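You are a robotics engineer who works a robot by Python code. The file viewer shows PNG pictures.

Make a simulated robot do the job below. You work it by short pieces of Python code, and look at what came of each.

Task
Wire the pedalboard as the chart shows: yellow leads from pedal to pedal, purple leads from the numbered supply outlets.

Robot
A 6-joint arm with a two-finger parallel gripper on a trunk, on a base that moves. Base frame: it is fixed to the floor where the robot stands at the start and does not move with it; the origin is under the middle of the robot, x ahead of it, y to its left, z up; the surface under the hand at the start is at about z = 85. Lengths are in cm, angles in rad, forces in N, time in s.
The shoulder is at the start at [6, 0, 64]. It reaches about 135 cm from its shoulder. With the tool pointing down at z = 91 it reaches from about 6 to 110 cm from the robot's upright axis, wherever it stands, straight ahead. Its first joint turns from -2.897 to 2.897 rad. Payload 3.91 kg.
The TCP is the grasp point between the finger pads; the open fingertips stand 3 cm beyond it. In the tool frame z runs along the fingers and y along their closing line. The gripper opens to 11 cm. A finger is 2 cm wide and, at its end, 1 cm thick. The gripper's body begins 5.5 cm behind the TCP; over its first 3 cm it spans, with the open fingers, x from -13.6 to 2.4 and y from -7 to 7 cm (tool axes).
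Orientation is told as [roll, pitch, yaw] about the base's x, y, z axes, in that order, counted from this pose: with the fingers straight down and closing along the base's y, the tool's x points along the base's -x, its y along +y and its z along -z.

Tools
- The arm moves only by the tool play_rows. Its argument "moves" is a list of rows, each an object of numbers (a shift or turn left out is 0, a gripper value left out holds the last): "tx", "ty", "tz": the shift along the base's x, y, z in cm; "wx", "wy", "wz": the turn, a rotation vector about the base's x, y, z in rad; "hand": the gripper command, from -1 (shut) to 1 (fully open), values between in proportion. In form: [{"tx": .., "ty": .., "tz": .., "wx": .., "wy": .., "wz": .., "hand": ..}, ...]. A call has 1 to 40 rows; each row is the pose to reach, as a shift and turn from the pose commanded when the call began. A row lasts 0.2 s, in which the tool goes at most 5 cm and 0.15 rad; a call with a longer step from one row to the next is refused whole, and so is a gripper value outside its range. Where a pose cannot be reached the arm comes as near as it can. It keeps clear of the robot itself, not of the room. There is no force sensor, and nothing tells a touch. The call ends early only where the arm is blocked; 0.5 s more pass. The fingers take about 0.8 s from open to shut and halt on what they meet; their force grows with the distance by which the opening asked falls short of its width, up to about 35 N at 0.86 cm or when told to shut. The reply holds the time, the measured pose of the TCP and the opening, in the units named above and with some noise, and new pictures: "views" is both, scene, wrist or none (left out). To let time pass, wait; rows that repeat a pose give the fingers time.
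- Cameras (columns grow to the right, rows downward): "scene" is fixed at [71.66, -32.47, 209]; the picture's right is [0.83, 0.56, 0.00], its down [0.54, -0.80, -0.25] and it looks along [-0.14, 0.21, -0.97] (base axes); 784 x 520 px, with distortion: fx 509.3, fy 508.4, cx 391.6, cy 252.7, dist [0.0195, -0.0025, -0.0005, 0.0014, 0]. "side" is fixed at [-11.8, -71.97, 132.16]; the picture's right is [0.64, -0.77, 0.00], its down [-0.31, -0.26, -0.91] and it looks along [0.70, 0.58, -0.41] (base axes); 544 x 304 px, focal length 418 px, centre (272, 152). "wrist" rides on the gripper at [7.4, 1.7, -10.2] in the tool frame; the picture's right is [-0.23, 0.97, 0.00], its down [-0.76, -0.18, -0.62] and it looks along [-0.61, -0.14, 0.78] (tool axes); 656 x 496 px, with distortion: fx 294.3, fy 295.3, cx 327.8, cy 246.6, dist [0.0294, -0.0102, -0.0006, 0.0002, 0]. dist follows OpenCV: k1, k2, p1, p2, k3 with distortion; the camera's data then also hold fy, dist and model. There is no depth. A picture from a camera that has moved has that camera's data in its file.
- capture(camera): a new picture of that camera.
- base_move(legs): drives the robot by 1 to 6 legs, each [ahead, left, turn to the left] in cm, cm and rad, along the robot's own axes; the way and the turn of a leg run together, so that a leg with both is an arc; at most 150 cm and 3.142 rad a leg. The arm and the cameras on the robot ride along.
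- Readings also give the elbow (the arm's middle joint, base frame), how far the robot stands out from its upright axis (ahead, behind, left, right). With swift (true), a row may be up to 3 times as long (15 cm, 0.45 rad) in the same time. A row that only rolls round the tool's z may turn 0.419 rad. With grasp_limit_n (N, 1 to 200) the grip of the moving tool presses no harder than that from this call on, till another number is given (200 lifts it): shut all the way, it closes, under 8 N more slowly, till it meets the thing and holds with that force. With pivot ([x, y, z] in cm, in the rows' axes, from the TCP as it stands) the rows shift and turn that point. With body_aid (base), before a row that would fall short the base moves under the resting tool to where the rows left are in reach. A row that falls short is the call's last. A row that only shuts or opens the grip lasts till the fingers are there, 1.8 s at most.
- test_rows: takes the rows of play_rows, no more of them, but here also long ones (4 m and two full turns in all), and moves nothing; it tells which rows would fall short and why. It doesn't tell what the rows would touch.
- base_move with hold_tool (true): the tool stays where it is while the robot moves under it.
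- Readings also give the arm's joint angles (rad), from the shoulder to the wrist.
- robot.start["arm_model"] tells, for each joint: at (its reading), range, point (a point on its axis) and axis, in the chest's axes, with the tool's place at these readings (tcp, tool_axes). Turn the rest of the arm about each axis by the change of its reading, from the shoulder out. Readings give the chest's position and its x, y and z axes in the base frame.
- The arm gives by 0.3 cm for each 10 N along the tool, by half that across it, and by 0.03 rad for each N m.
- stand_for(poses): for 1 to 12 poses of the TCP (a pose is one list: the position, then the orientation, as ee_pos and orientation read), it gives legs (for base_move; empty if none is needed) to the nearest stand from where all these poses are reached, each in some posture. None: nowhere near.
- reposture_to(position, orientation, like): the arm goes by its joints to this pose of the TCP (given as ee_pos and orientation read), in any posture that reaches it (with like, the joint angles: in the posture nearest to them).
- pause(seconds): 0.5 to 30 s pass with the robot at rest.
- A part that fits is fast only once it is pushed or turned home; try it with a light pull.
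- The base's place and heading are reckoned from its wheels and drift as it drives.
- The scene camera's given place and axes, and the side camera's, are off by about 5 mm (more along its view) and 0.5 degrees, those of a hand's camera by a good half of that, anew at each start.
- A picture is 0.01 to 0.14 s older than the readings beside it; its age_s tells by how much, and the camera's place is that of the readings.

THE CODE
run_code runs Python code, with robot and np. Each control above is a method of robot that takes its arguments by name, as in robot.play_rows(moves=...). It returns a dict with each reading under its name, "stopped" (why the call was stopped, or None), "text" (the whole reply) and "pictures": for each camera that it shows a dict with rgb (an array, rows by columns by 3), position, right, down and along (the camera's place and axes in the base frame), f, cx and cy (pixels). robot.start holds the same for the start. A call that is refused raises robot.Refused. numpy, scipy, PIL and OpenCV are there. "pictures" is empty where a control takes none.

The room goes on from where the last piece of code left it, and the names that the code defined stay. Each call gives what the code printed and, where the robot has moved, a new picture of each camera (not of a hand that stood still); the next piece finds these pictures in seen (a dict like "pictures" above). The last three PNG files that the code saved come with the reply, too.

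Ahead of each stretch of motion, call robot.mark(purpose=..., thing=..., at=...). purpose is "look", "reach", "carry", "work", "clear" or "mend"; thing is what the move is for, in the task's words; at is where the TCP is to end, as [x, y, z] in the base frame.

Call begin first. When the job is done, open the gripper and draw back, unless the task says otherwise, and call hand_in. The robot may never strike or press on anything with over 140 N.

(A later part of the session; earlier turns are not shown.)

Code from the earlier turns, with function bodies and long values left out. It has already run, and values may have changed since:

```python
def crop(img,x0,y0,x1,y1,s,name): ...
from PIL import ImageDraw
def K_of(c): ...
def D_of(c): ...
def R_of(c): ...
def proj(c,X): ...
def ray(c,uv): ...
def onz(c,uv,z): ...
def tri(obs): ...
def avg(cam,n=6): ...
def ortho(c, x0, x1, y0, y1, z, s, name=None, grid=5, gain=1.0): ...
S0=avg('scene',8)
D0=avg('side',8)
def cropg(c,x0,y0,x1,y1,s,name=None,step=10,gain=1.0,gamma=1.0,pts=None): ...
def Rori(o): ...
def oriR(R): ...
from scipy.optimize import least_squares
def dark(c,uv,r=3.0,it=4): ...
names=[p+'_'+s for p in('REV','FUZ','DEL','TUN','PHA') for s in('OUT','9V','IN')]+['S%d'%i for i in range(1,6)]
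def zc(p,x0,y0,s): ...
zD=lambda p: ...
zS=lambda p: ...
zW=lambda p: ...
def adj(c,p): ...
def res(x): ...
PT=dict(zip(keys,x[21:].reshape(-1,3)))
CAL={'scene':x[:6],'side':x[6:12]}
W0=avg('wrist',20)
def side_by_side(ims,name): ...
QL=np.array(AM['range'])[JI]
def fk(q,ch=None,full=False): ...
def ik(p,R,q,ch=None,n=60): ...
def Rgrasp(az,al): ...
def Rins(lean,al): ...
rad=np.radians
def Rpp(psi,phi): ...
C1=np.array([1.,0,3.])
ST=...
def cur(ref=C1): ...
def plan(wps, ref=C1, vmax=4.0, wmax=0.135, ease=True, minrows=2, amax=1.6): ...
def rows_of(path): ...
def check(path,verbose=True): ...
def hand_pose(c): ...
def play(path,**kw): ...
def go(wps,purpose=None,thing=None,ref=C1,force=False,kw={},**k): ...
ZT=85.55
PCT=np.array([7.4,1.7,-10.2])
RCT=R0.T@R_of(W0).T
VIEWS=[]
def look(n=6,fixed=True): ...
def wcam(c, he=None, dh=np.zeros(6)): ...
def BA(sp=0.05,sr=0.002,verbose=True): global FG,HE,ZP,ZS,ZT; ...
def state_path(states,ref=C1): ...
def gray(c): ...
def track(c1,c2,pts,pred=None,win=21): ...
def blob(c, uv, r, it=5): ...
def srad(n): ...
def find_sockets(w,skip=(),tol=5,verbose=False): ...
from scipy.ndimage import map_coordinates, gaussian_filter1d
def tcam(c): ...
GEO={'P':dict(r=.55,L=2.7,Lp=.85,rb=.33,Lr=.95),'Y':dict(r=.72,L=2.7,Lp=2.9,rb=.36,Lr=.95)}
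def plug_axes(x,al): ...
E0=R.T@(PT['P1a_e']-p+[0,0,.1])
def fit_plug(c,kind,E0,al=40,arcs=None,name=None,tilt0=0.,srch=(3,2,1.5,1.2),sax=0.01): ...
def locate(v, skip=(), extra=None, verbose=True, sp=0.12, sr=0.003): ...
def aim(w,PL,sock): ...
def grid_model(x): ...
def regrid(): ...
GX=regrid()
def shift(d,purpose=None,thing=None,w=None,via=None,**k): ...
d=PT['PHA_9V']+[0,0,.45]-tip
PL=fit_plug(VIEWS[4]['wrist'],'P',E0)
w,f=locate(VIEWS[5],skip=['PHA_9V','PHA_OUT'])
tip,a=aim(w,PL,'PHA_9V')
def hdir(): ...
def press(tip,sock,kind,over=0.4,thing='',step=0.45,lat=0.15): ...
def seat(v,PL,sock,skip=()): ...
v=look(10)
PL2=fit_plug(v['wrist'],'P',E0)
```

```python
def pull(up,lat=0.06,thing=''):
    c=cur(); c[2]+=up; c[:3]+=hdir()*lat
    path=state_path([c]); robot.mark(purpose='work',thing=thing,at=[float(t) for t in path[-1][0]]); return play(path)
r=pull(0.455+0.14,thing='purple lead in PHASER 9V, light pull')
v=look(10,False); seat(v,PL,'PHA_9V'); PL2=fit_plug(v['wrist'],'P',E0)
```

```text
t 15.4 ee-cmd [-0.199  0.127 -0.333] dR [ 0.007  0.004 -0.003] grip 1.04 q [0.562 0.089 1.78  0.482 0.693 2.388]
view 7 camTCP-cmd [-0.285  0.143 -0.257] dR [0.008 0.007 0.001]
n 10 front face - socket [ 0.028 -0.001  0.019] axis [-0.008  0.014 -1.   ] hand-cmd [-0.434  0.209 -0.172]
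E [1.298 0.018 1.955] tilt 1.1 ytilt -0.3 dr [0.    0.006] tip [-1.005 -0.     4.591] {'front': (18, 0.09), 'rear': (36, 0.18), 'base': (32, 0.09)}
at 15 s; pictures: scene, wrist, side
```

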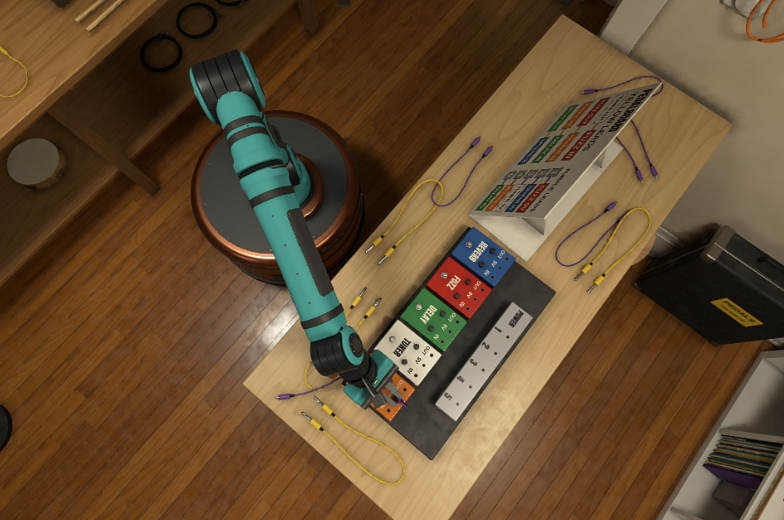

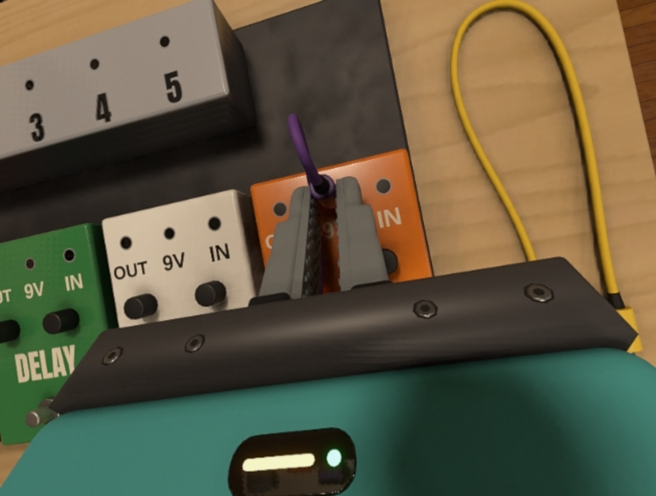

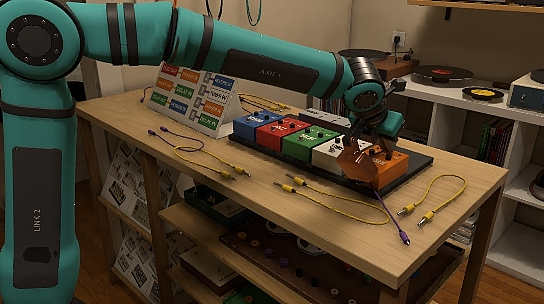

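```python
from scipy.spatial import ConvexHull
from scipy.special import expit
TH=np.linspace(0,2*np.pi,20,endpoint=False)
def pdir(x): return np.array([np.cos(rad(x[3]))*np.cos(rad(x[4])),np.sin(rad(x[3]))*np.cos(rad(x[4])),np.sin(rad(x[4]))])
def prims(x,kind):
    g=GEO[kind]; a=pdir(x); e1=np.cross(a,[0,0,1.]); e1/=np.linalg.norm(e1); e2=np.cross(a,e1); h=g['L']/2
    ring=lambda s,r: x[:3]+s*a+r*(np.cos(TH)[:,None]*e1+np.sin(TH)[:,None]*e2)
    rp=.31 if kind=='Y' else .27
    return [(2,np.r_[ring(h,rp),ring(h+g['Lp']-.25,rp),ring(h+g['Lp'],.1)]),(0,np.r_[ring(-h,g['r']),ring(h,g['r'])]),(1,np.r_[ring(-h,g['rb']),ring(-h-g['Lr'],g['rb']*.72)]),(3,np.r_[ring(-h-g['Lr'],.2),ring(-h-g['Lr']-1.,.2)])]
def sdist(P,U):
    eq=ConvexHull(P).equations; return (U@eq[:,:2].T+eq[:,2]).max(1)
def feats(c):
    I=c['rgb'].astype(float)+6; s=I.sum(2); return np.stack([(I[...,1]-I[...,2])/s,(I[...,0]-I[...,1])/s,0.08*np.log(s)],-1)
def fit_lying(cams,x0,kind,name=None,pri=None,wts=None,flat=True,search=0):
    x=np.array(x0,float); FS=[feats(c) for c in cams]; wts=wts or [1]*len(cams); r0=GEO[kind]['r']
    def roi(x,marg):
        out=[]
        for c,F in zip(cams,FS):
            pr=prims(x,kind); P=proj(c,np.concatenate([p for k,p in pr[:3]])); sc=c['f']/max((x[:3]-c['position'])@c['along'],1); m=marg*sc+1.5
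            lo=np.maximum(np.floor(P.min(0)-m),0).astype(int); hi=np.minimum(np.ceil(P.max(0)+m),[F.shape[1]-1,F.shape[0]-1]).astype(int)
            st=2 if sc>12 else 1
            yy,xx=np.mgrid[lo[1]:hi[1]+1:st,lo[0]:hi[0]+1:st]; U=np.c_[xx.ravel(),yy.ravel()]
            U=U[sdist(P,U)<m]; out.append((U.astype(float),F[U[:,1],U[:,0]]))
        return out
    def res(x,RO,sg):
        rr=[]; pr=prims(x,kind)
        for c,(U,Fv),wt in zip(cams,RO,wts):
            order=pr if (c['position']-x[:3])@pdir(x)<0 else pr[::-1]
            A=np.zeros((len(U),5)); A[:,4]=1; sc=c['f']/((x[:3]-c['position'])@c['along'])
            for k,P in order:
                cv=expit(-sdist(proj(c,P),U)/max(.42,sg*sc)); A*=(1-cv)[:,None]; A[:,k]+=cv
            co=np.linalg.solve(A.T@A+1e-2*np.eye(5),A.T@Fv+1e-2*Fv.mean(0)); rr.append(wt*((A@co-Fv)/.04).ravel())
        rr.append([(x[2]-ZT-r0-abs(np.sin(rad(x[4])))*.8)/.03 if flat else 0,x[4]/(6 if flat else 40)])
        return np.concatenate(rr)
    for marg,sg in((.8,.12),(.5,.04),(.35,.0)):
        RO=roi(x,marg); s=least_squares(res,x,args=(RO,sg),x_scale=[.1,.1,.1,2,2],diff_step=None,max_nfev=25); x=s.x
    print('plug',x)
    ims=[]
    for c in cams:
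        pr=prims(x,kind); P=proj(c,np.concatenate([p for k,p in pr[:3]])); ce=(P.min(0)+P.max(0))/2; hw=int(np.ptp(P,axis=0).max()/2*1.25+6)
        x0_,y0_=int(max(ce[0]-hw,0)),int(max(ce[1]-hw,0)); sc=max(2,int(round(420/(2*hw))))
        im=cropg(c,x0_,y0_,min(x0_+2*hw,c['rgb'].shape[1]),min(y0_+2*hw,c['rgb'].shape[0]),sc,gamma=.7,step=0); dr=ImageDraw.Draw(im)
        for k,Pk in pr[:3]:
            Q=proj(c,Pk); Q=(Q[ConvexHull(Q).vertices]-[x0_,y0_]+.5)*sc; dr.line([tuple(q) for q in np.r_[Q,Q[:1]]],fill=(0,255,0))
        ims.append(im)
    if name: side_by_side(ims,name)
    return x
def guess(c,uv_barrel,uv_tip,kind):
    z=ZT+GEO[kind]['r']; b=onz(c,uv_barrel,z); t=onz(c,uv_tip,z); return np.r_[b,np.degrees(np.arctan2(*(t-b)[1::-1])),0]
def fixed():
    v={}
    for k in('scene','side'):
        c=avg(k,3); c.pop('all'); v[k]=adj(c,CAL[k])
    return v
v=fixed()
x=fit_lying([v['scene'],v['side']],guess(v['scene'],(284,396.5),(276,397.5),'P'),'P','a.png')
S0c=adj(S0,CAL['scene']);D0c=adj(D0,CAL['side']);W0c=wcam(W0,dh=VIEWS[0]['dh'])
LY={}
for n in('Y1a','Y1b','Y2a','Y2b','Y3a','Y3b'):
    dd=PT[n+'_t']-PT[n+'_b']; LY[n]=fit_lying([S0c,D0c,W0c],np.r_[PT[n+'_b'],np.degrees(np.arctan2(dd[1],dd[0])),0],'Y','b.png' if n=='Y1b' else None,flat=True)
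ortho(v['scene'],40,100,-58,15,86,13,'c.png')
```

```text
plug [  53.21   -49.697   85.768 -136.107   -1.933]
plug [ 53.858 -21.757  85.802  89.499   0.059]
plug [ 58.109 -21.803  85.889  85.222   5.187]
plug [ 49.38   -6.383  85.912 -97.656   5.753]
plug [ 53.479  -6.914  85.758 -95.529   0.   ]
plug [ 62.863 -50.407  85.808 176.836   0.918]
plug [ 63.14  -46.211  85.915 173.144   5.901]
at 15 s; pictures: a.png, b.png, c.png
```

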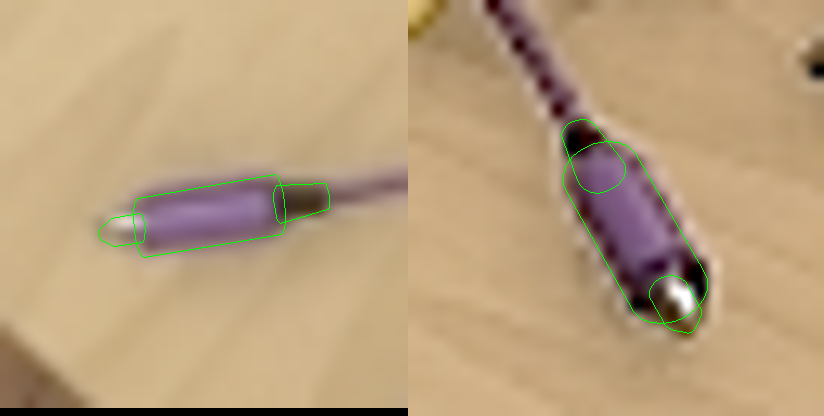

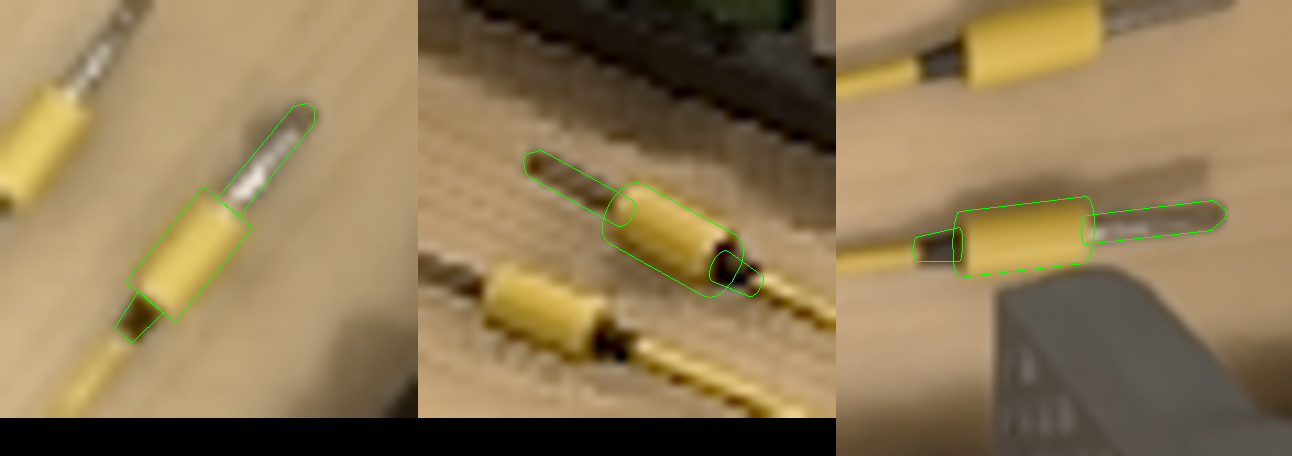

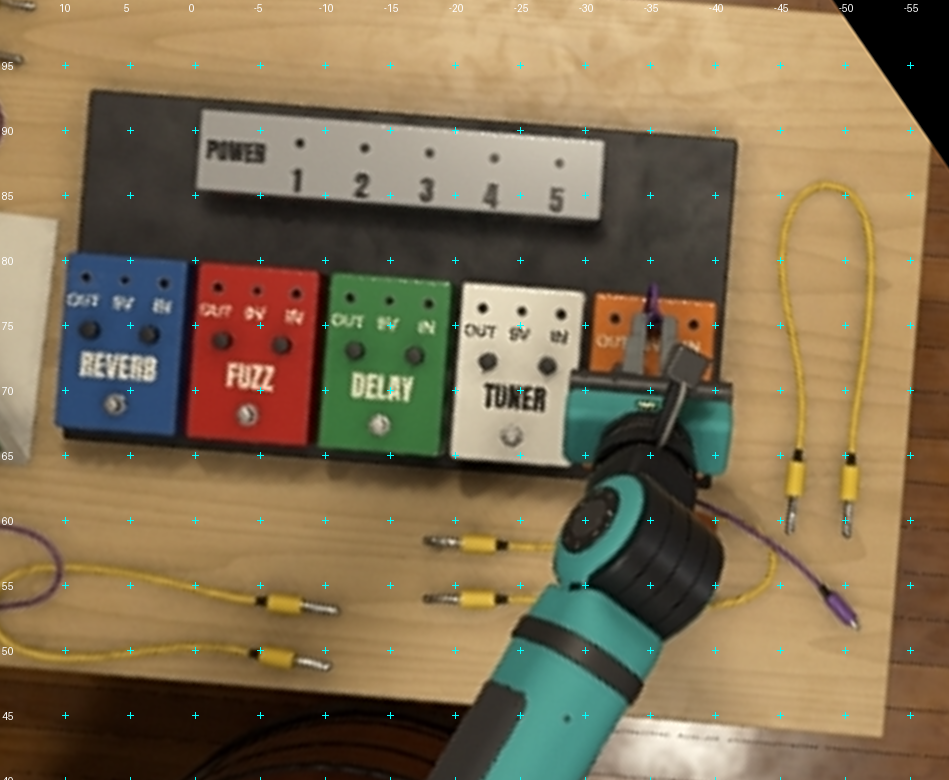

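```python
BO=GX[:2].copy(); BN=np.array([np.cos(GX[2]),np.sin(GX[2])]); BT=np.array([np.sin(GX[2]),-np.cos(GX[2])])
def toB(X): X=np.asarray(X,float); return np.stack([(X[...,:2]-BO)@BN,(X[...,:2]-BO)@BT,X[...,2]],-1)
def frB(b): return np.r_[BO+b[0]*BN+b[1]*BT,b[2]]
cS=lambda p: np.array(p)/4-.5+[330,210]
for nm,p in {'pha_fr':(65,692),'pha_br':(243,847),'rev_fl':(570,68),'rev_bl':(744,193),'sup_fl':(731,366),'sup_bl':(813,430),'sup_br':(503,846),'sup_fr':(419,776)}.items(): print(nm,toB(onz(S0c,cS(p),ZP)))
cD=lambda p: zc(p,220,100,7)
for nm,(ps,pd) in {'board_fr':((47,690),(1105,668)),'board_br':((407,1000),(1496,402))}.items():
    X,e=tri([(S0c,cS(ps)),(D0c,cD(pd))]); print(nm,toB(X),e)
print('board_bl',toB(onz(S0c,cS((905,330)),86.9)))
cA=lambda p: zc(p,135,25,8); cB=lambda p: zc(p,460,70,5)
CHT={}
for nm,(ps,pd) in {'tl':((1008,62),(326,24)),'tr':((425,743),(945,138)),'br':((46,720),(652,912)),'bl':((520,180),(92,655))}.items():
    X,e=tri([(S0c,cB(ps)),(D0c,cA(pd))]); print(nm,X,e); CHT[nm]=X
for p in((335,958),(815,395)): print(onz(S0c,cB(p),ZT+.3))
for p in((563,14),(733,123),(243,383)): print('table',onz(S0c,p,ZT))
# copper camera corners
v6=VIEWS[6]; p,R=wcam(v6['wrist'])['hand']
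for x_,z_ in((-13.6,-5.5),(-8,-5.5),(-13.6,-13),(-8,-13)): print(x_,z_,p+R@[x_,0,z_])
v1=VIEWS[1]; p,R=wcam(v1['wrist'],dh=v1['dh'])['hand']
cb=lambda p: zc(p,295,95,8); cc=lambda p: zc(p,215,280,8)
for a,b in(((668,230),(125,597)),((765,78),(313,712)),((893,392),(72,782)),((998,255),(250,895))):
    X,e=tri([(D0c,cb(a)),(S0c,cc(b))]); print('cop',R.T@(X-p),e)
for uv in((800,502),(577,310)):
    d_=R.T@ray(D0c,cb(uv)); o_=R.T@(D0c['position']-p); print('cop side',o_+d_*(-2.6-o_[1])/d_[1])
```

```text
pha_fr [-11.141  23.781  91.639]
pha_br [ 1.841 23.905 91.639]
rev_fl [-11.152 -23.594  91.639]
rev_bl [  1.602 -23.872  91.639]
sup_fl [  7.098 -14.889  91.639]
sup_bl [ 12.964 -14.833  91.639]
sup_br [12.931 14.815 91.639]
sup_fr [ 7.073 14.813 91.639]
board_fr [-12.307  24.655  86.908] [array([-0.1,  0.3]), array([-0.3, -0. ])]
board_br [14.361 24.705 87.092] [array([-0. ,  0.2]), array([-0.2, -0. ])]
board_bl [ 14.44  -24.693  86.9  ]
tl [ 84.057  52.728 111.359] [array([-0. , -0.4]), array([0.2, 0.1])]
tr [ 79.225  11.361 111.499] [array([0. , 0.3]), array([-0.2, -0.1])]
br [64.577 13.187 85.381] [array([0. , 0.4]), array([-0.3, -0.1])]
bl [68.983 53.92  85.555] [array([-0. , -0.2]), array([0.2, 0.1])]
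[83.204 10.817 85.515]
[88.226 51.664 85.515]
table [54.272 79.228 85.215]
table [108.909  75.047  85.215]
table [ 43.269 -52.815  85.215]
-13.6 -5.5 [ 59.133 -33.919  90.445]
-8 -5.5 [ 63.391 -34.31   94.061]
-13.6 -13 [ 54.304 -33.551  96.171]
-8 -13 [ 58.562 -33.942  99.787]
cop [-12.243  -1.914  -9.857] [array([-1.2, -0.1]), array([-0.2,  0.9])]
cop [-12.35    3.547 -12.031] [array([-0.2, -0. ]), array([-0. ,  0.2])]
cop [-13.063  -0.224  -5.075] [array([-0.7, -0. ]), array([-0.2,  0.5])]
cop [-13.055   5.097  -6.742] [array([-1.3, -0.1]), array([-0.3,  1. ])]
cop side [-11.815  -2.6    -4.126]
cop side [-10.134  -2.6    -9.583]
at 15 s; pictures: none, as the robot has not moved
```

```python
def boxpts(lo,hi,st=1.0):
    ax=[np.linspace(a,b,max(2,int(np.ceil((b-a)/st))+1)) for a,b in zip(lo,hi)]
    G=np.stack(np.meshgrid(*ax,indexing='ij'),-1).reshape(-1,3)
    return G[(np.isclose(G,lo)|np.isclose(G,hi)).any(1)]
HP={'body':np.r_[boxpts((-2.4,-7.3,-11),(2.4,7.3,-6.5),1.2),boxpts((-4.8,-2,-10.5),(-2.5,2,-6.5),1.2),boxpts((-1.3,-3,-6.5),(1.3,3,-5.5))],
    'copper':np.r_[boxpts((-13.6,-3.5,-12.5),(-9.5,4.5,-5.5),1.),boxpts((-10,-1.5,-15),(-3,1.5,-12),1.5)],
    'cam':np.r_[PCT+boxpts((-1.2,-1.2,-2.6),(1.2,1.2,0),.8)@RCT.T,np.linspace([8,1.9,-12],[3,.5,-15],6)]}
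def sbox(P,lo,hi):
    d=np.maximum(np.array(lo)-P,P-np.array(hi)); return np.linalg.norm(np.maximum(d,0),axis=1)+np.minimum(d.max(1),0)
chartP=np.array([CHT['tl'],CHT['tr'],CHT['br'],CHT['bl'],[83.2,10.8,85.2],[88.2,51.7,85.2]]); CEQ=ConvexHull(chartP).equations
OBST={}
def envd(P):
    B=toB(P); out={}
    out['table']=sbox(B,(-30.6,-97,ZT-3.5),(25.5,39.6,ZT))
    out['board']=sbox(B,(-12.3,-24.7,80),(14.4,24.7,86.95))
    out['pedals']=sbox(B,(-11.2,-23.9,80),(1.8,23.9,ZP))
    out['supply']=sbox(B,(7.05,-14.9,80),(13,14.9,ZP))
    kn=np.array([(-4.0,i*9.755+s*2.2) for i in range(-2,3) for s in(-1,1)]+[(-9.0,i*9.755) for i in range(-2,3)])
    dr=np.linalg.norm(B[:,None,:2]-kn[None],axis=2).min(1)-.85; dz=B[:,2]-ZP-1.5
    out['knobs']=np.hypot(np.maximum(dr,0),np.maximum(dz,0))+np.minimum(np.maximum(dr,dz),0)
    out['chart']=(P@CEQ[:,:3].T+CEQ[:,3]).max(1)
    if DONE:
        pl=np.array([PT[n] for n in DONE]); dr=np.linalg.norm(P[:,None,:2]-pl[None,:,:2],axis=2).min(1)-.62; dz=P[:,2]-ZP-3.7
        out['plugs']=np.hypot(np.maximum(dr,0),np.maximum(dz,0))+np.minimum(np.maximum(dr,dz),0)
    return out
DONE=[]
def clear(path,Q=None,lim=2.5,sub=1):
    best={}
    for i,(p,R,v) in enumerate(path):
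        w=max(v[5],1.1)/2+.05; fg=np.r_[boxpts((-1,w,.6),(1,w+1.05,3),.5),boxpts((-1,w,-5.5),(1,w+1.7,.6),.6)]
        parts={k:(p+P@R.T,0) for k,P in HP.items()}; parts['finger']=(p+np.r_[fg,fg*[1,-1,1]]@R.T,0)
        parts['flange']=(p+np.array([[0,0,-15.]])@R.T,4.8); parts['wrist']=(p+np.array([[0,0,-20.5]])@R.T,7.5)
        if Q is not None:
            J=fk(Q[i],full=True)[2]; parts['fore']=(np.linspace(J[3],J[4],15),7.); parts['upper']=(np.linspace(J[1],J[2],15),9.)
        for k,(P,r) in parts.items():
            for e,d in envd(P).items():
                m=d.min()-r
                if m<best.get((k,e),(lim,0))[0]: best[(k,e)]=(m,i)
    return {k[0]+'-'+k[1]:(round(float(m),1),i) for k,(m,i) in best.items()}
def probe(s,q=None,ref=C1):
    path=state_path([s],ref); q,e=ik(path[0][0],path[0][1],ST['q'] if q is None else q,n=200)
    print(np.round(s,1),'q',q.round(2),'marg %.2f'%np.minimum(q-QL[:,0],QL[:,1]-q).min(),'err %.1f'%e,clear(path,[q]))
def go(wps,purpose=None,thing=None,ref=C1,force=False,kw={},dry=False,**k):
    path=plan(wps,ref,**k); Q,m,bad=check(path); cl=clear(path,Q); print(cl)
    if dry: return path
    if (m.min()<0.0 or bad>0.3 or any(v[0]<-0.35 for v in cl.values())) and not force: raise RuntimeError('NOT MOVED')
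    if purpose: robot.mark(purpose=purpose,thing=thing,at=[float(a) for a in path[-1][0]])
    return play(path,**kw)
def gpos(x,h=0.1,back=0.38):
    c=x[:3]-back*pdir(x); c[2]=ZT+h; return c
for azh in(-136,-120,-112,-105):
    probe(np.r_[gpos(x),azh,-50,2.6],[.7,0,2,-1,1,1.7])
def ipos(sock,psi,al=40,h=0.,kind='P'):
    R=Rpp(psi,al); F=np.array([1.297,0,1.954]) if al==40 else None
    a=np.array([-np.sin(rad(al)),0,np.cos(rad(al))]); e1=np.array([np.cos(rad(al)),0,np.sin(rad(al))])
    F=C1+1.72*a-.46*e1
    return np.r_[PT[sock]+[0,0,h]-R@F+R@C1,psi,al,1.1]
for psi in(-185,-150,-120,-94,-80,-65,-50,50,65,86):
    probe(ipos('S4',psi),[.3,.4,1.2,0,1.2,-rad(psi)-.3])
```

```text
[  53.5  -49.4   85.3 -136.   -50.     2.6] q [ 0.56  0.25  1.76 -0.84  1.47  2.06] marg 0.54 err 0.0 {'cam-table': (2.3, 0), 'cam-board': (0.6, 0), 'cam-pedals': (-0.8, 0), 'finger-table': (0.1, 0), 'flange-pedals': (1.4, 0), 'flange-knobs': (2.5, 0), 'wrist-pedals': (2.0, 0), 'wrist-knobs': (0.8, 0), 'fore-knobs': (1.3, 0)}
[  53.5  -49.4   85.3 -120.   -50.     2.6] q [ 0.55  0.18  1.86 -0.93  1.26  1.92] marg 0.71 err 0.0 {'cam-table': (2.3, 0), 'cam-board': (0.7, 0), 'cam-pedals': (-1.0, 0), 'cam-knobs': (1.7, 0), 'finger-table': (0.1, 0), 'flange-pedals': (2.2, 0), 'wrist-pedals': (2.2, 0), 'wrist-knobs': (1.1, 0), 'fore-knobs': (1.6, 0)}
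[  53.5  -49.4   85.3 -112.   -50.     2.6] q [ 0.55  0.14  1.91 -0.97  1.15  1.85] marg 0.66 err 0.0 {'cam-table': (2.3, 0), 'cam-board': (1.1, 0), 'cam-pedals': (0.9, 0), 'cam-knobs': (2.4, 0), 'finger-table': (0.1, 0), 'wrist-knobs': (2.2, 0)}
[  53.5  -49.4   85.3 -105.   -50.     2.6] q [ 0.56  0.11  1.95 -1.    1.05  1.79] marg 0.62 err 0.0 {'body-pedals': (2.1, 0), 'cam-table': (2.3, 0), 'cam-board': (2.0, 0), 'finger-table': (0.1, 0)}
[  87.6  -23.5   93.4 -185.    40.     1.1] q [0.32 0.19 1.66 0.26 0.62 2.74] marg 0.26 err 0.0 {'copper-pedals': (-1.2, 0), 'copper-knobs': (-0.5, 0), 'finger-supply': (0.4, 0)}
[  87.5  -23.3   93.4 -150.    40.     1.1] q [0.43 0.27 1.55 0.68 0.99 1.9 ] marg 1.02 err 0.0 {'copper-pedals': (-1.2, 0), 'copper-knobs': (-0.4, 0), 'finger-supply': (0.4, 0)}
[  87.3  -23.1   93.4 -120.    40.     1.1] q [0.46 0.41 1.36 0.71 1.39 1.49] marg 0.62 err 0.0 {'copper-pedals': (-0.9, 0), 'finger-supply': (0.4, 0)}
[ 87.1 -23.   93.4 -94.   40.    1.1] q [0.45 0.53 1.16 0.65 1.72 1.2 ] marg 0.29 err 0.0 {'finger-supply': (0.4, 0)}
[ 87.  -23.1  93.4 -80.   40.    1.1] q [0.43 0.6  1.04 0.59 1.88 1.04] marg 0.12 err 0.0 {'finger-supply': (0.4, 0)}
[ 86.9 -23.1  93.4 -65.   40.    1.1] q [0.4  0.67 0.92 0.5  2.05 0.85] marg -0.04 err 0.0 {'finger-supply': (0.4, 0)}
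[ 86.8 -23.2  93.4 -50.   40.    1.1] q [0.37 0.73 0.82 0.39 2.19 0.63] marg -0.18 err 0.0 {'finger-supply': (0.4, 0)}
[ 86.8 -23.9  93.4  50.   40.    1.1] q [ 0.13  0.59  1.06 -0.6   1.86 -1.06] marg 0.15 err 0.0 {'copper-supply': (2.5, 0), 'finger-supply': (0.4, 0)}
[ 86.9 -23.9  93.4  65.   40.    1.1] q [ 0.11  0.52  1.18 -0.66  1.68 -1.23] marg 0.33 err 0.0 {'copper-supply': (-0.6, 0), 'finger-supply': (0.4, 0)}
[ 87.1 -24.   93.4  86.   40.    1.1] q [ 0.1   0.41  1.35 -0.71  1.41 -1.47] marg 0.60 err 0.0 {'copper-supply': (-1.2, 0), 'finger-supply': (0.4, 0)}
at 15 s; pictures: none, as the robot has not moved
```

```python
def release(w=2.1,thing=''):
    c=cur(); c[5]=w; c[2]-=0.08; path=state_path([c]); robot.mark(purpose='clear',thing=thing,at=[float(t) for t in path[-1][0]]); return play(path)
DONE.append('PHA_9V')
release(thing='purple lead in PHASER 9V')
c=cur(); up=c.copy(); up[:3]+=hdir()*2.0+[0,0,5]
g=gpos(x,5.5)
r=go([up,[64,-41,101,-150,0,2.6],[*(g+[0.3,0.3,0]),-110,-50,3.0]],'reach','purple lead, second plug',vmax=3.5,wmax=.125)
v=look(); w=wcam(v['wrist'])
x=fit_lying([w,v['side']],x,'P','a.png')
cropg(v['side'],300,90,460,280,5,'b.png',gamma=.7,step=20)
```

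```text
t 16.4 ee-cmd [-0.299  0.247 -0.003] dR [ 0.001  0.003 -0.001] grip 2.05 q [0.562 0.086 1.78  0.476 0.689 2.389]
rows 20 ikerr 0.00 margin [2.217 1.512 0.716 1.916 0.422 0.582] qend [ 0.548  0.099  1.85  -0.946  1.183  1.75 ]
{'finger-pedals': (1.8, 0), 'finger-knobs': (1.8, 0), 'finger-plugs': (0.4, 0), 'cam-knobs': (2.5, 18), 'cam-pedals': (2.1, 19)}
t 20.9 ee-cmd [-0.2    0.279 -0.229] dR [0.004 0.001 0.001] grip 2.97 q [ 0.548  0.087  1.861 -0.942  1.182  1.749]
view 8 camTCP-cmd [-0.288  0.236  0.069] dR [ 0.003  0.002 -0.003]
plug [  53.102  -49.792   85.784 -136.595   -0.934]
at 21 s; pictures: scene, wrist, side, a.png, b.png
```

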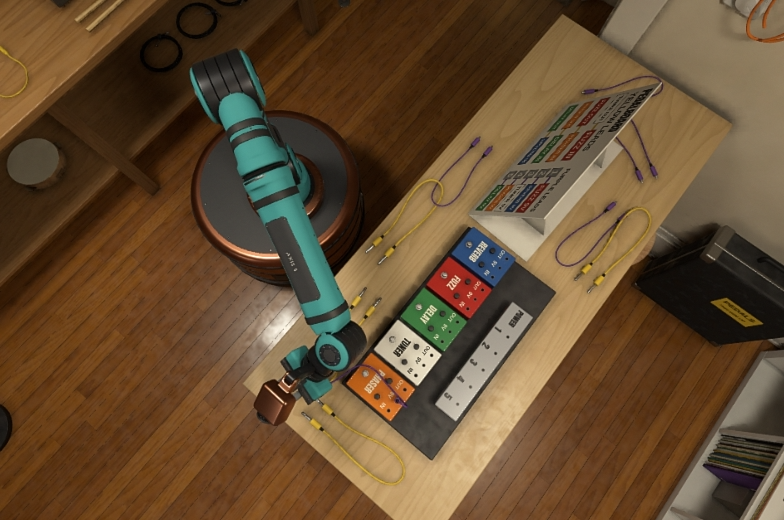

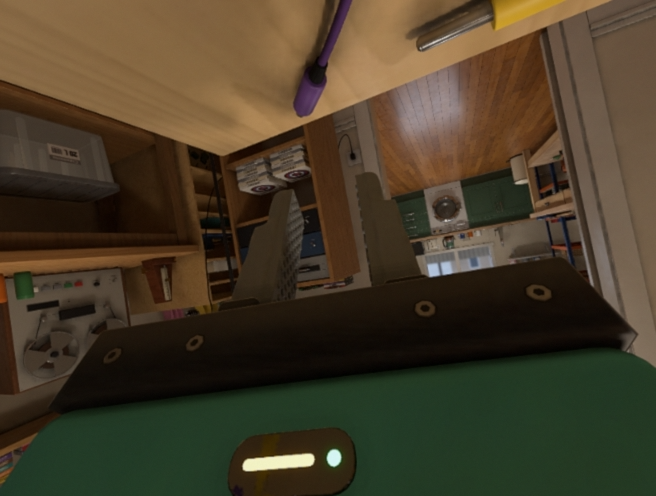

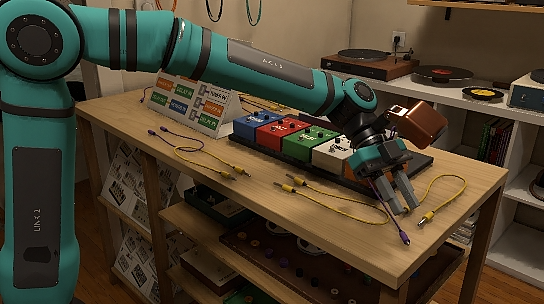

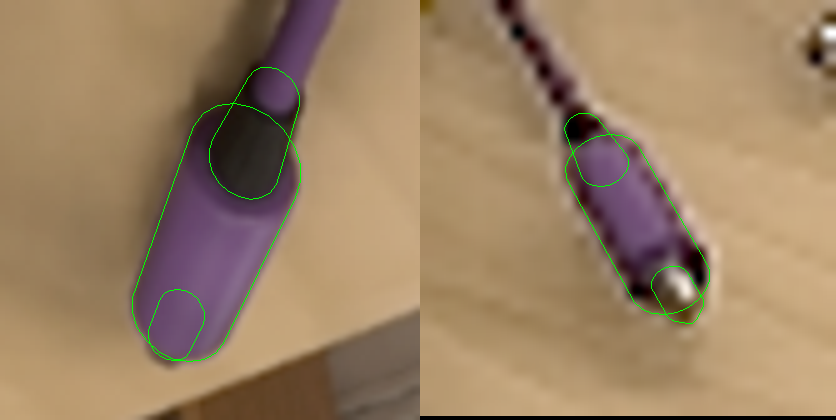

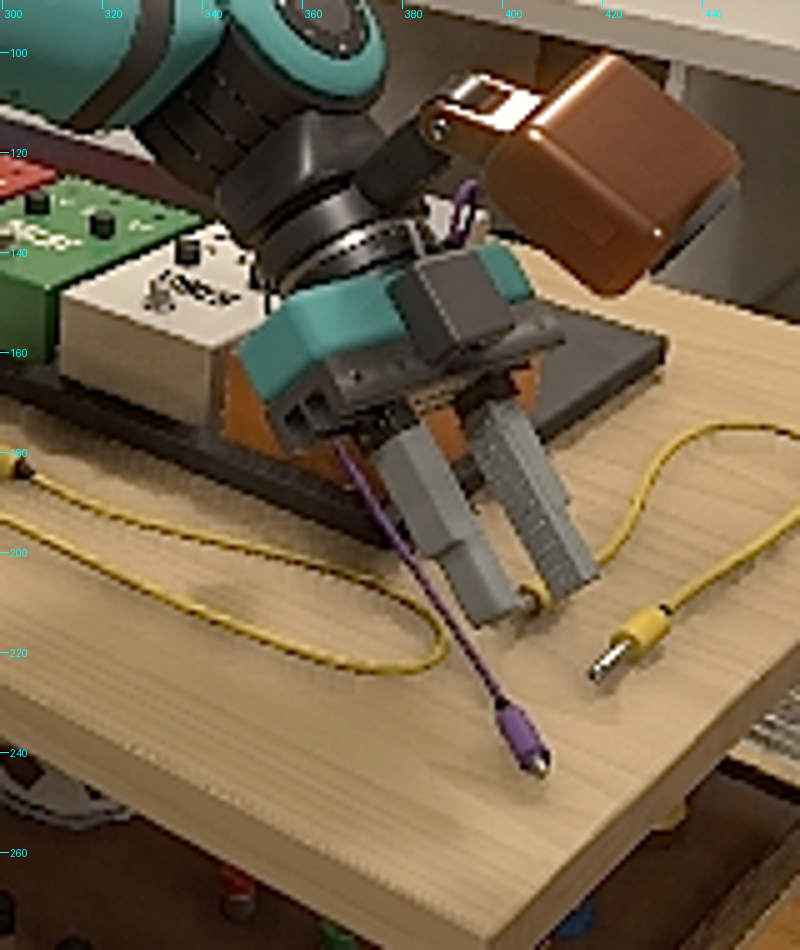

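```python
def hoff(v,w=None):
    w=w or wcam(v['wrist']); p,R=w['hand']; return p+R@C1-cur()[:3]
off=hoff(v); off[2]=0.04; print(off)
g=gpos(x,0.12)-off
r=go([[*g,-110,-50,3.0]],'reach','purple lead, second plug',vmax=2.2)
v=look(); w=wcam(v['wrist']); print('corner',w['hand'][0]+w['hand'][1]@C1)
x2=fit_lying([w,v['side']],x,'P','a.png')
cropg(v['wrist'],250,110,410,260,5,'b.png',gamma=.6,step=20)
```

```text
[-0.297  0.246  0.04 ]
rows 5 ikerr 0.01 margin [2.305 1.569 0.653 1.879 0.832 1.17 ] qend [ 0.557  0.134  1.912 -0.983  1.121  1.832]
{'cam-pedals': (1.2, 1), 'finger-table': (0.1, 4), 'cam-board': (1.1, 4), 'cam-table': (2.3, 4), 'wrist-knobs': (2.4, 4)}
t 22.4 ee-cmd [-0.101  0.172 -0.119] dR [ 0.006 -0.001  0.   ] grip 2.97 q [ 0.559  0.122  1.922 -0.977  1.121  1.829]
view 9 camTCP-cmd [-0.081  0.168  0.086] dR [ 0.006  0.002 -0.002]
corner [ 53.584 -49.591  85.372]
plug [  53.285  -49.75    85.771 -136.344    0.563]
at 22 s; pictures: scene, wrist, side, a.png, b.png
```

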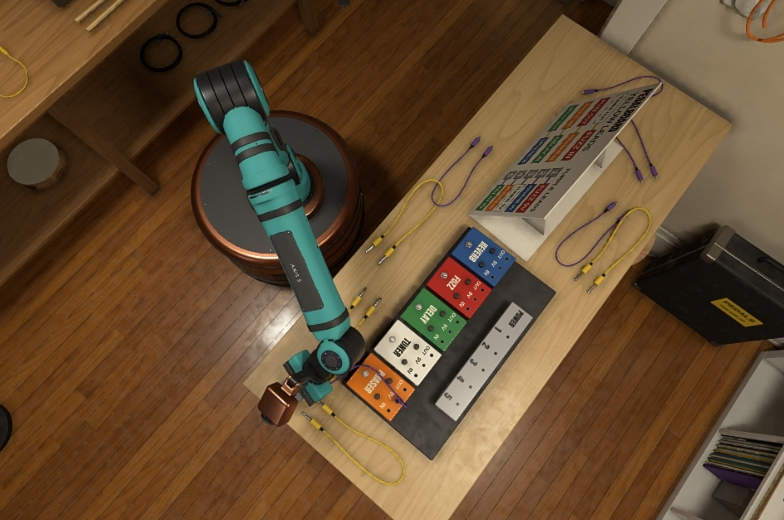

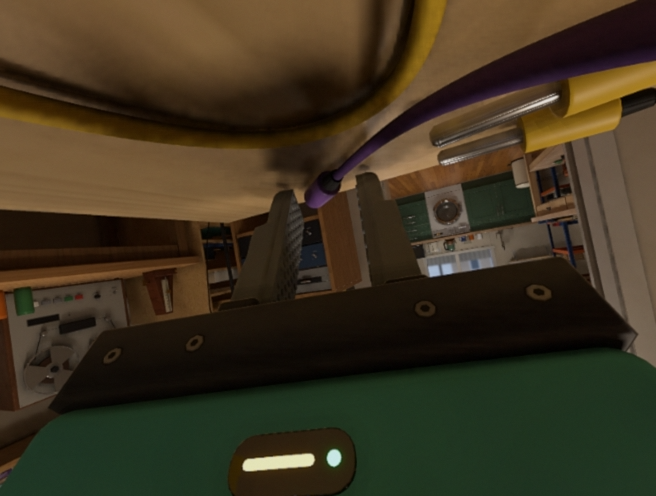

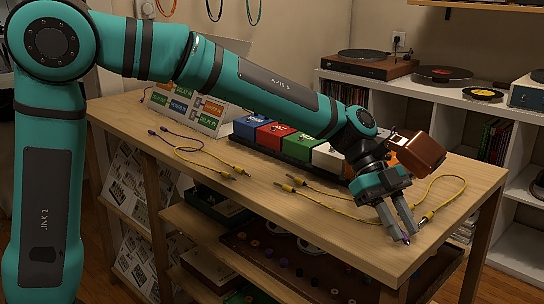

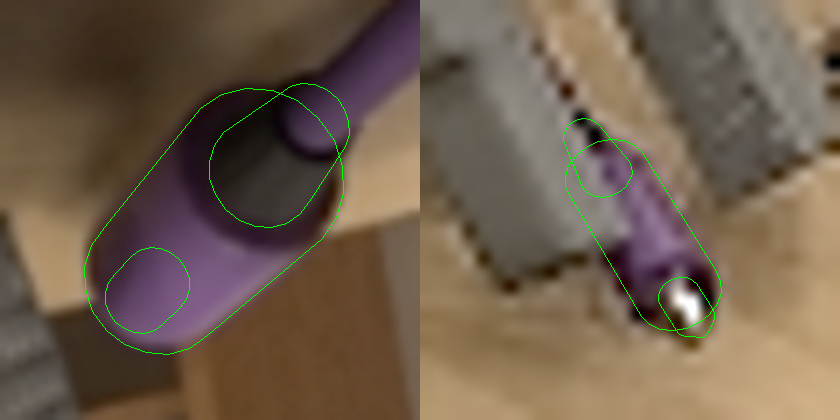

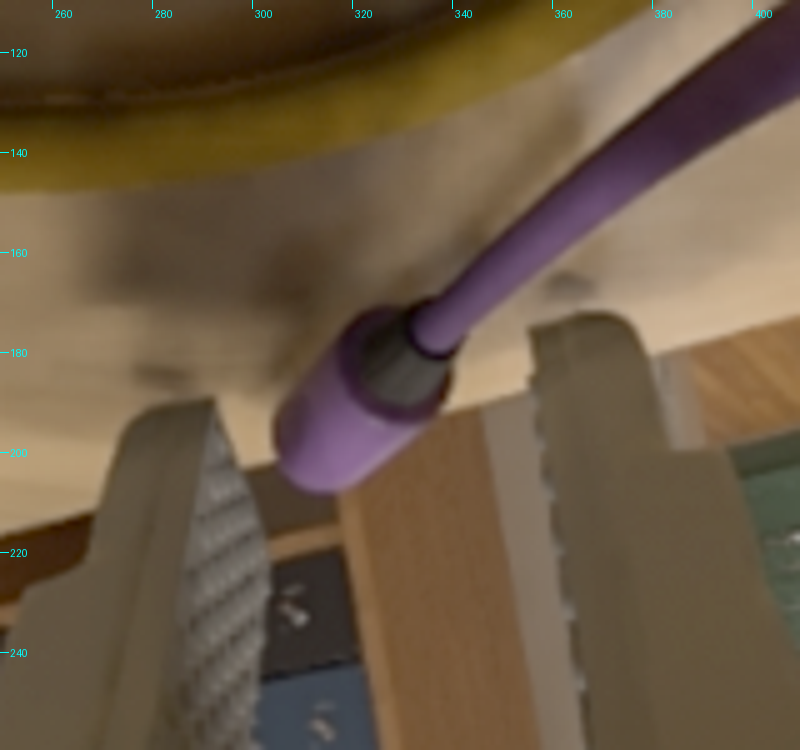

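```python
def close(dz=-0.08,back=0.,side=0.,steps=(2.2,)):
    c=cur(); c[2]+=dz; h=hdir(); c[:3]+=-h*back+np.array([-h[1],h[0],0])*side
    S=[np.r_[c[:5],s] for s in steps]+[np.r_[c[:5],0]]
    return play(state_path(S))
def E_from(x,w,kind):
    p,R=w['hand']; b=R.T@(x[:3]-p); a0=plug_axes(np.zeros(5),90+ST['phi'])[0]; E=b-a0*GEO[kind]['L']/2; E[1]=0.02; return E
E0=E_from(x2,w,'P'); E0+=ST['R'].T@(hdir()*0.08+[0,0,.08]); print(E0)
r=close(-.08,.08,steps=(2.0,1.5))
v=look(10); PL=fit_plug(v['wrist'],'P',E0); 
side_by_side([PL['im'],cropg(v['side'],385,215,430,260,14,gamma=.7)],'a.png')
```

```text
[1.289 0.02  1.911]
t 23.4 ee-cmd [-0.099  0.296 -0.059] dR [ 0.001  0.    -0.004] grip 1.09 q [ 0.555  0.122  1.923 -0.983  1.121  1.836]
view 10 camTCP-cmd [-0.238  0.148  0.151] dR [ 0.001  0.001 -0.004]
E [1.283 0.076 1.906] tilt 1.2 ytilt -1.7 dr [-0.008 -0.021] tip [-1.024 -0.029  4.536] {'front': (21, 0.1), 'rear': (54, 0.15), 'base': (23, 0.2)}
at 23 s; pictures: scene, wrist, side, a.png
```

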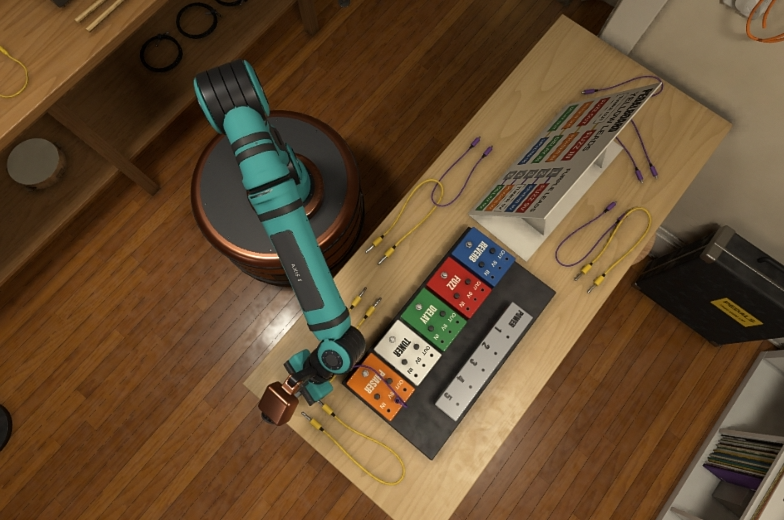

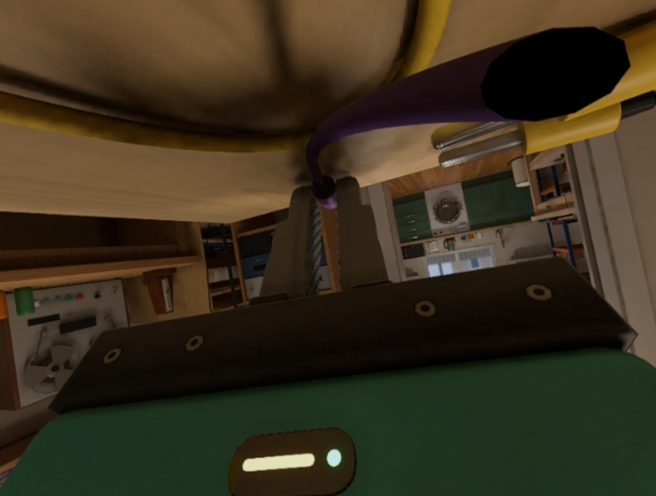

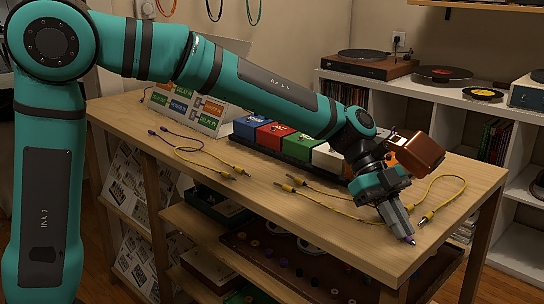

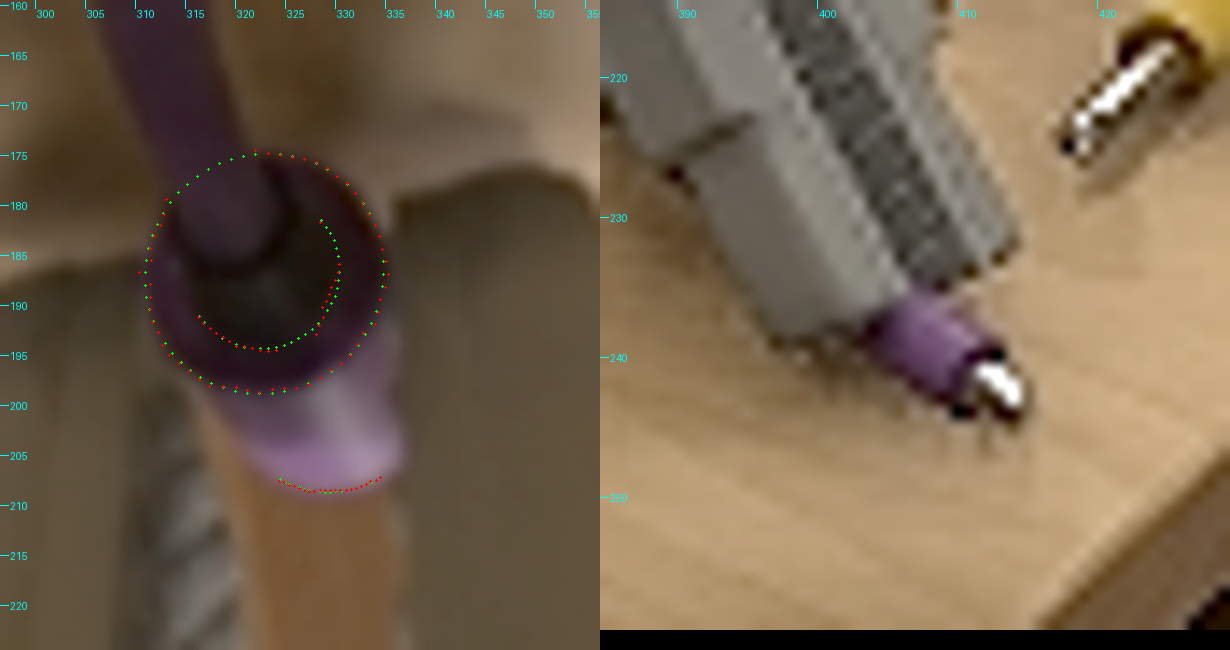

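```python
w=wcam(v['wrist']); p,R=w['hand']; b=p+R@(PL['E']+PL['a']*1.35); print(b)
x3=fit_lying([v['side']],np.r_[b,-111,0],'P','b.png'); print('axial shift',(x3[:3]-b)@hdir())
def tipgo(sock,psi,PL,h,off=(0,0,0)):
    al=PL['al']+PL['tilt']; R=Rpp(psi,al); return np.r_[PT[sock]+[0,0,h]-np.array(off)-R@PL['tip']+R@C1,psi,al,0]
t=tipgo('S4',-88,PL,1.5,(-.45,.2,0)); print(t)
wp=[[53.6,-49.3,92.5,-109,-44,0],[66,-44,102.5,-100,-8,0],[t[0]-2,t[1]-2.5,t[2]+4.5,-89,35,0],t]
go(wp,dry=True,vmax=3.5,wmax=.12);
```

```text
[ 53.375 -49.871  85.881]
plug [  54.024  -49.463   85.864 -130.02    -5.806]
axial shift -0.6046650561941272
[ 87.554 -23.195  95.628 -88.     41.245   0.   ]
rows 19 ikerr 0.00 margin [2.257 1.481 0.67  1.901 0.139 1.201] qend [0.447 0.579 1.048 0.651 1.837 1.161]
{'cam-pedals': (1.3, 0), 'finger-table': (1.3, 0)}
at 23 s; pictures: b.png
```

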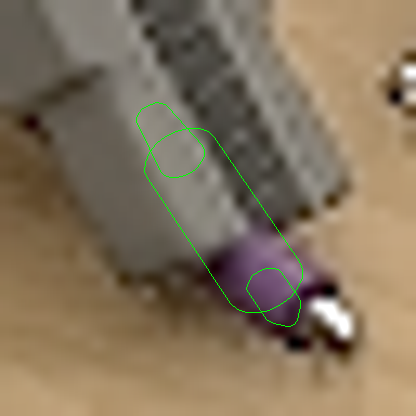

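```python
print(proj(v['side'],[p+R@(PL['tip']+PL['a']*s) for s in(-.3,0,.3)]))
r=go(wp,'carry','purple lead to outlet 4',vmax=3.5,wmax=.12)
v=look(10); PL=fit_plug(v['wrist'],'P',E0); w,f=locate(v,skip=DONE+['S4'],sp=.15); tip,a=aim(w,PL,'S4')
side_by_side([cropg(v['wrist'],230,60,430,280,4,gamma=.7,step=20,pts=proj(w,[PT[n] for n in names])),PL['im']],'a.png')
cropg(v['side'],300,60,480,200,6,'b.png',gamma=.7,step=20)
```

```text
[[412.705 241.889]
 [413.94  242.745]
 [415.183 243.606]]
rows 19 ikerr 0.00 margin [2.257 1.481 0.67  1.901 0.139 1.201] qend [0.447 0.579 1.048 0.651 1.837 1.161]
{'cam-pedals': (1.3, 0), 'finger-table': (1.3, 0)}
t 27.7 ee-cmd [-0.109  0.213 -0.115] dR [ 0.002 -0.001  0.003] grip 1.09 q [0.447 0.557 1.075 0.651 1.827 1.152]
view 11 camTCP-cmd [-0.143  0.083  0.001] dR [-0.    -0.003  0.003]
E [1.303 0.067 1.923] tilt 2.3 ytilt -1.1 dr [ 0.001 -0.02 ] tip [-1.05  -0.001  4.513] {'front': (20, 0.11), 'rear': (55, 0.21), 'base': (32, 0.1)}
dh [-0.279 -0.007  0.085 -0.002  0.002 -0.002] {'FUZ_IN': [0.1, 0.1], 'DEL_OUT': [-0.1, -0.1], 'DEL_9V': [0.0, -0.0], 'DEL_IN': [-0.1, 0.1], 'TUN_OUT': [-0.0, -0.0], 'S2': [0.0, 0.0], 'S3': [-0.0, -0.0]}
tip-socket [ 0.061 -0.168  1.581] axis [-0.017 -0.021 -1.   ] hand-cmd at tip [-0.418  0.066  0.081]
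at 28 s; pictures: scene, wrist, side, a.png, b.png
```

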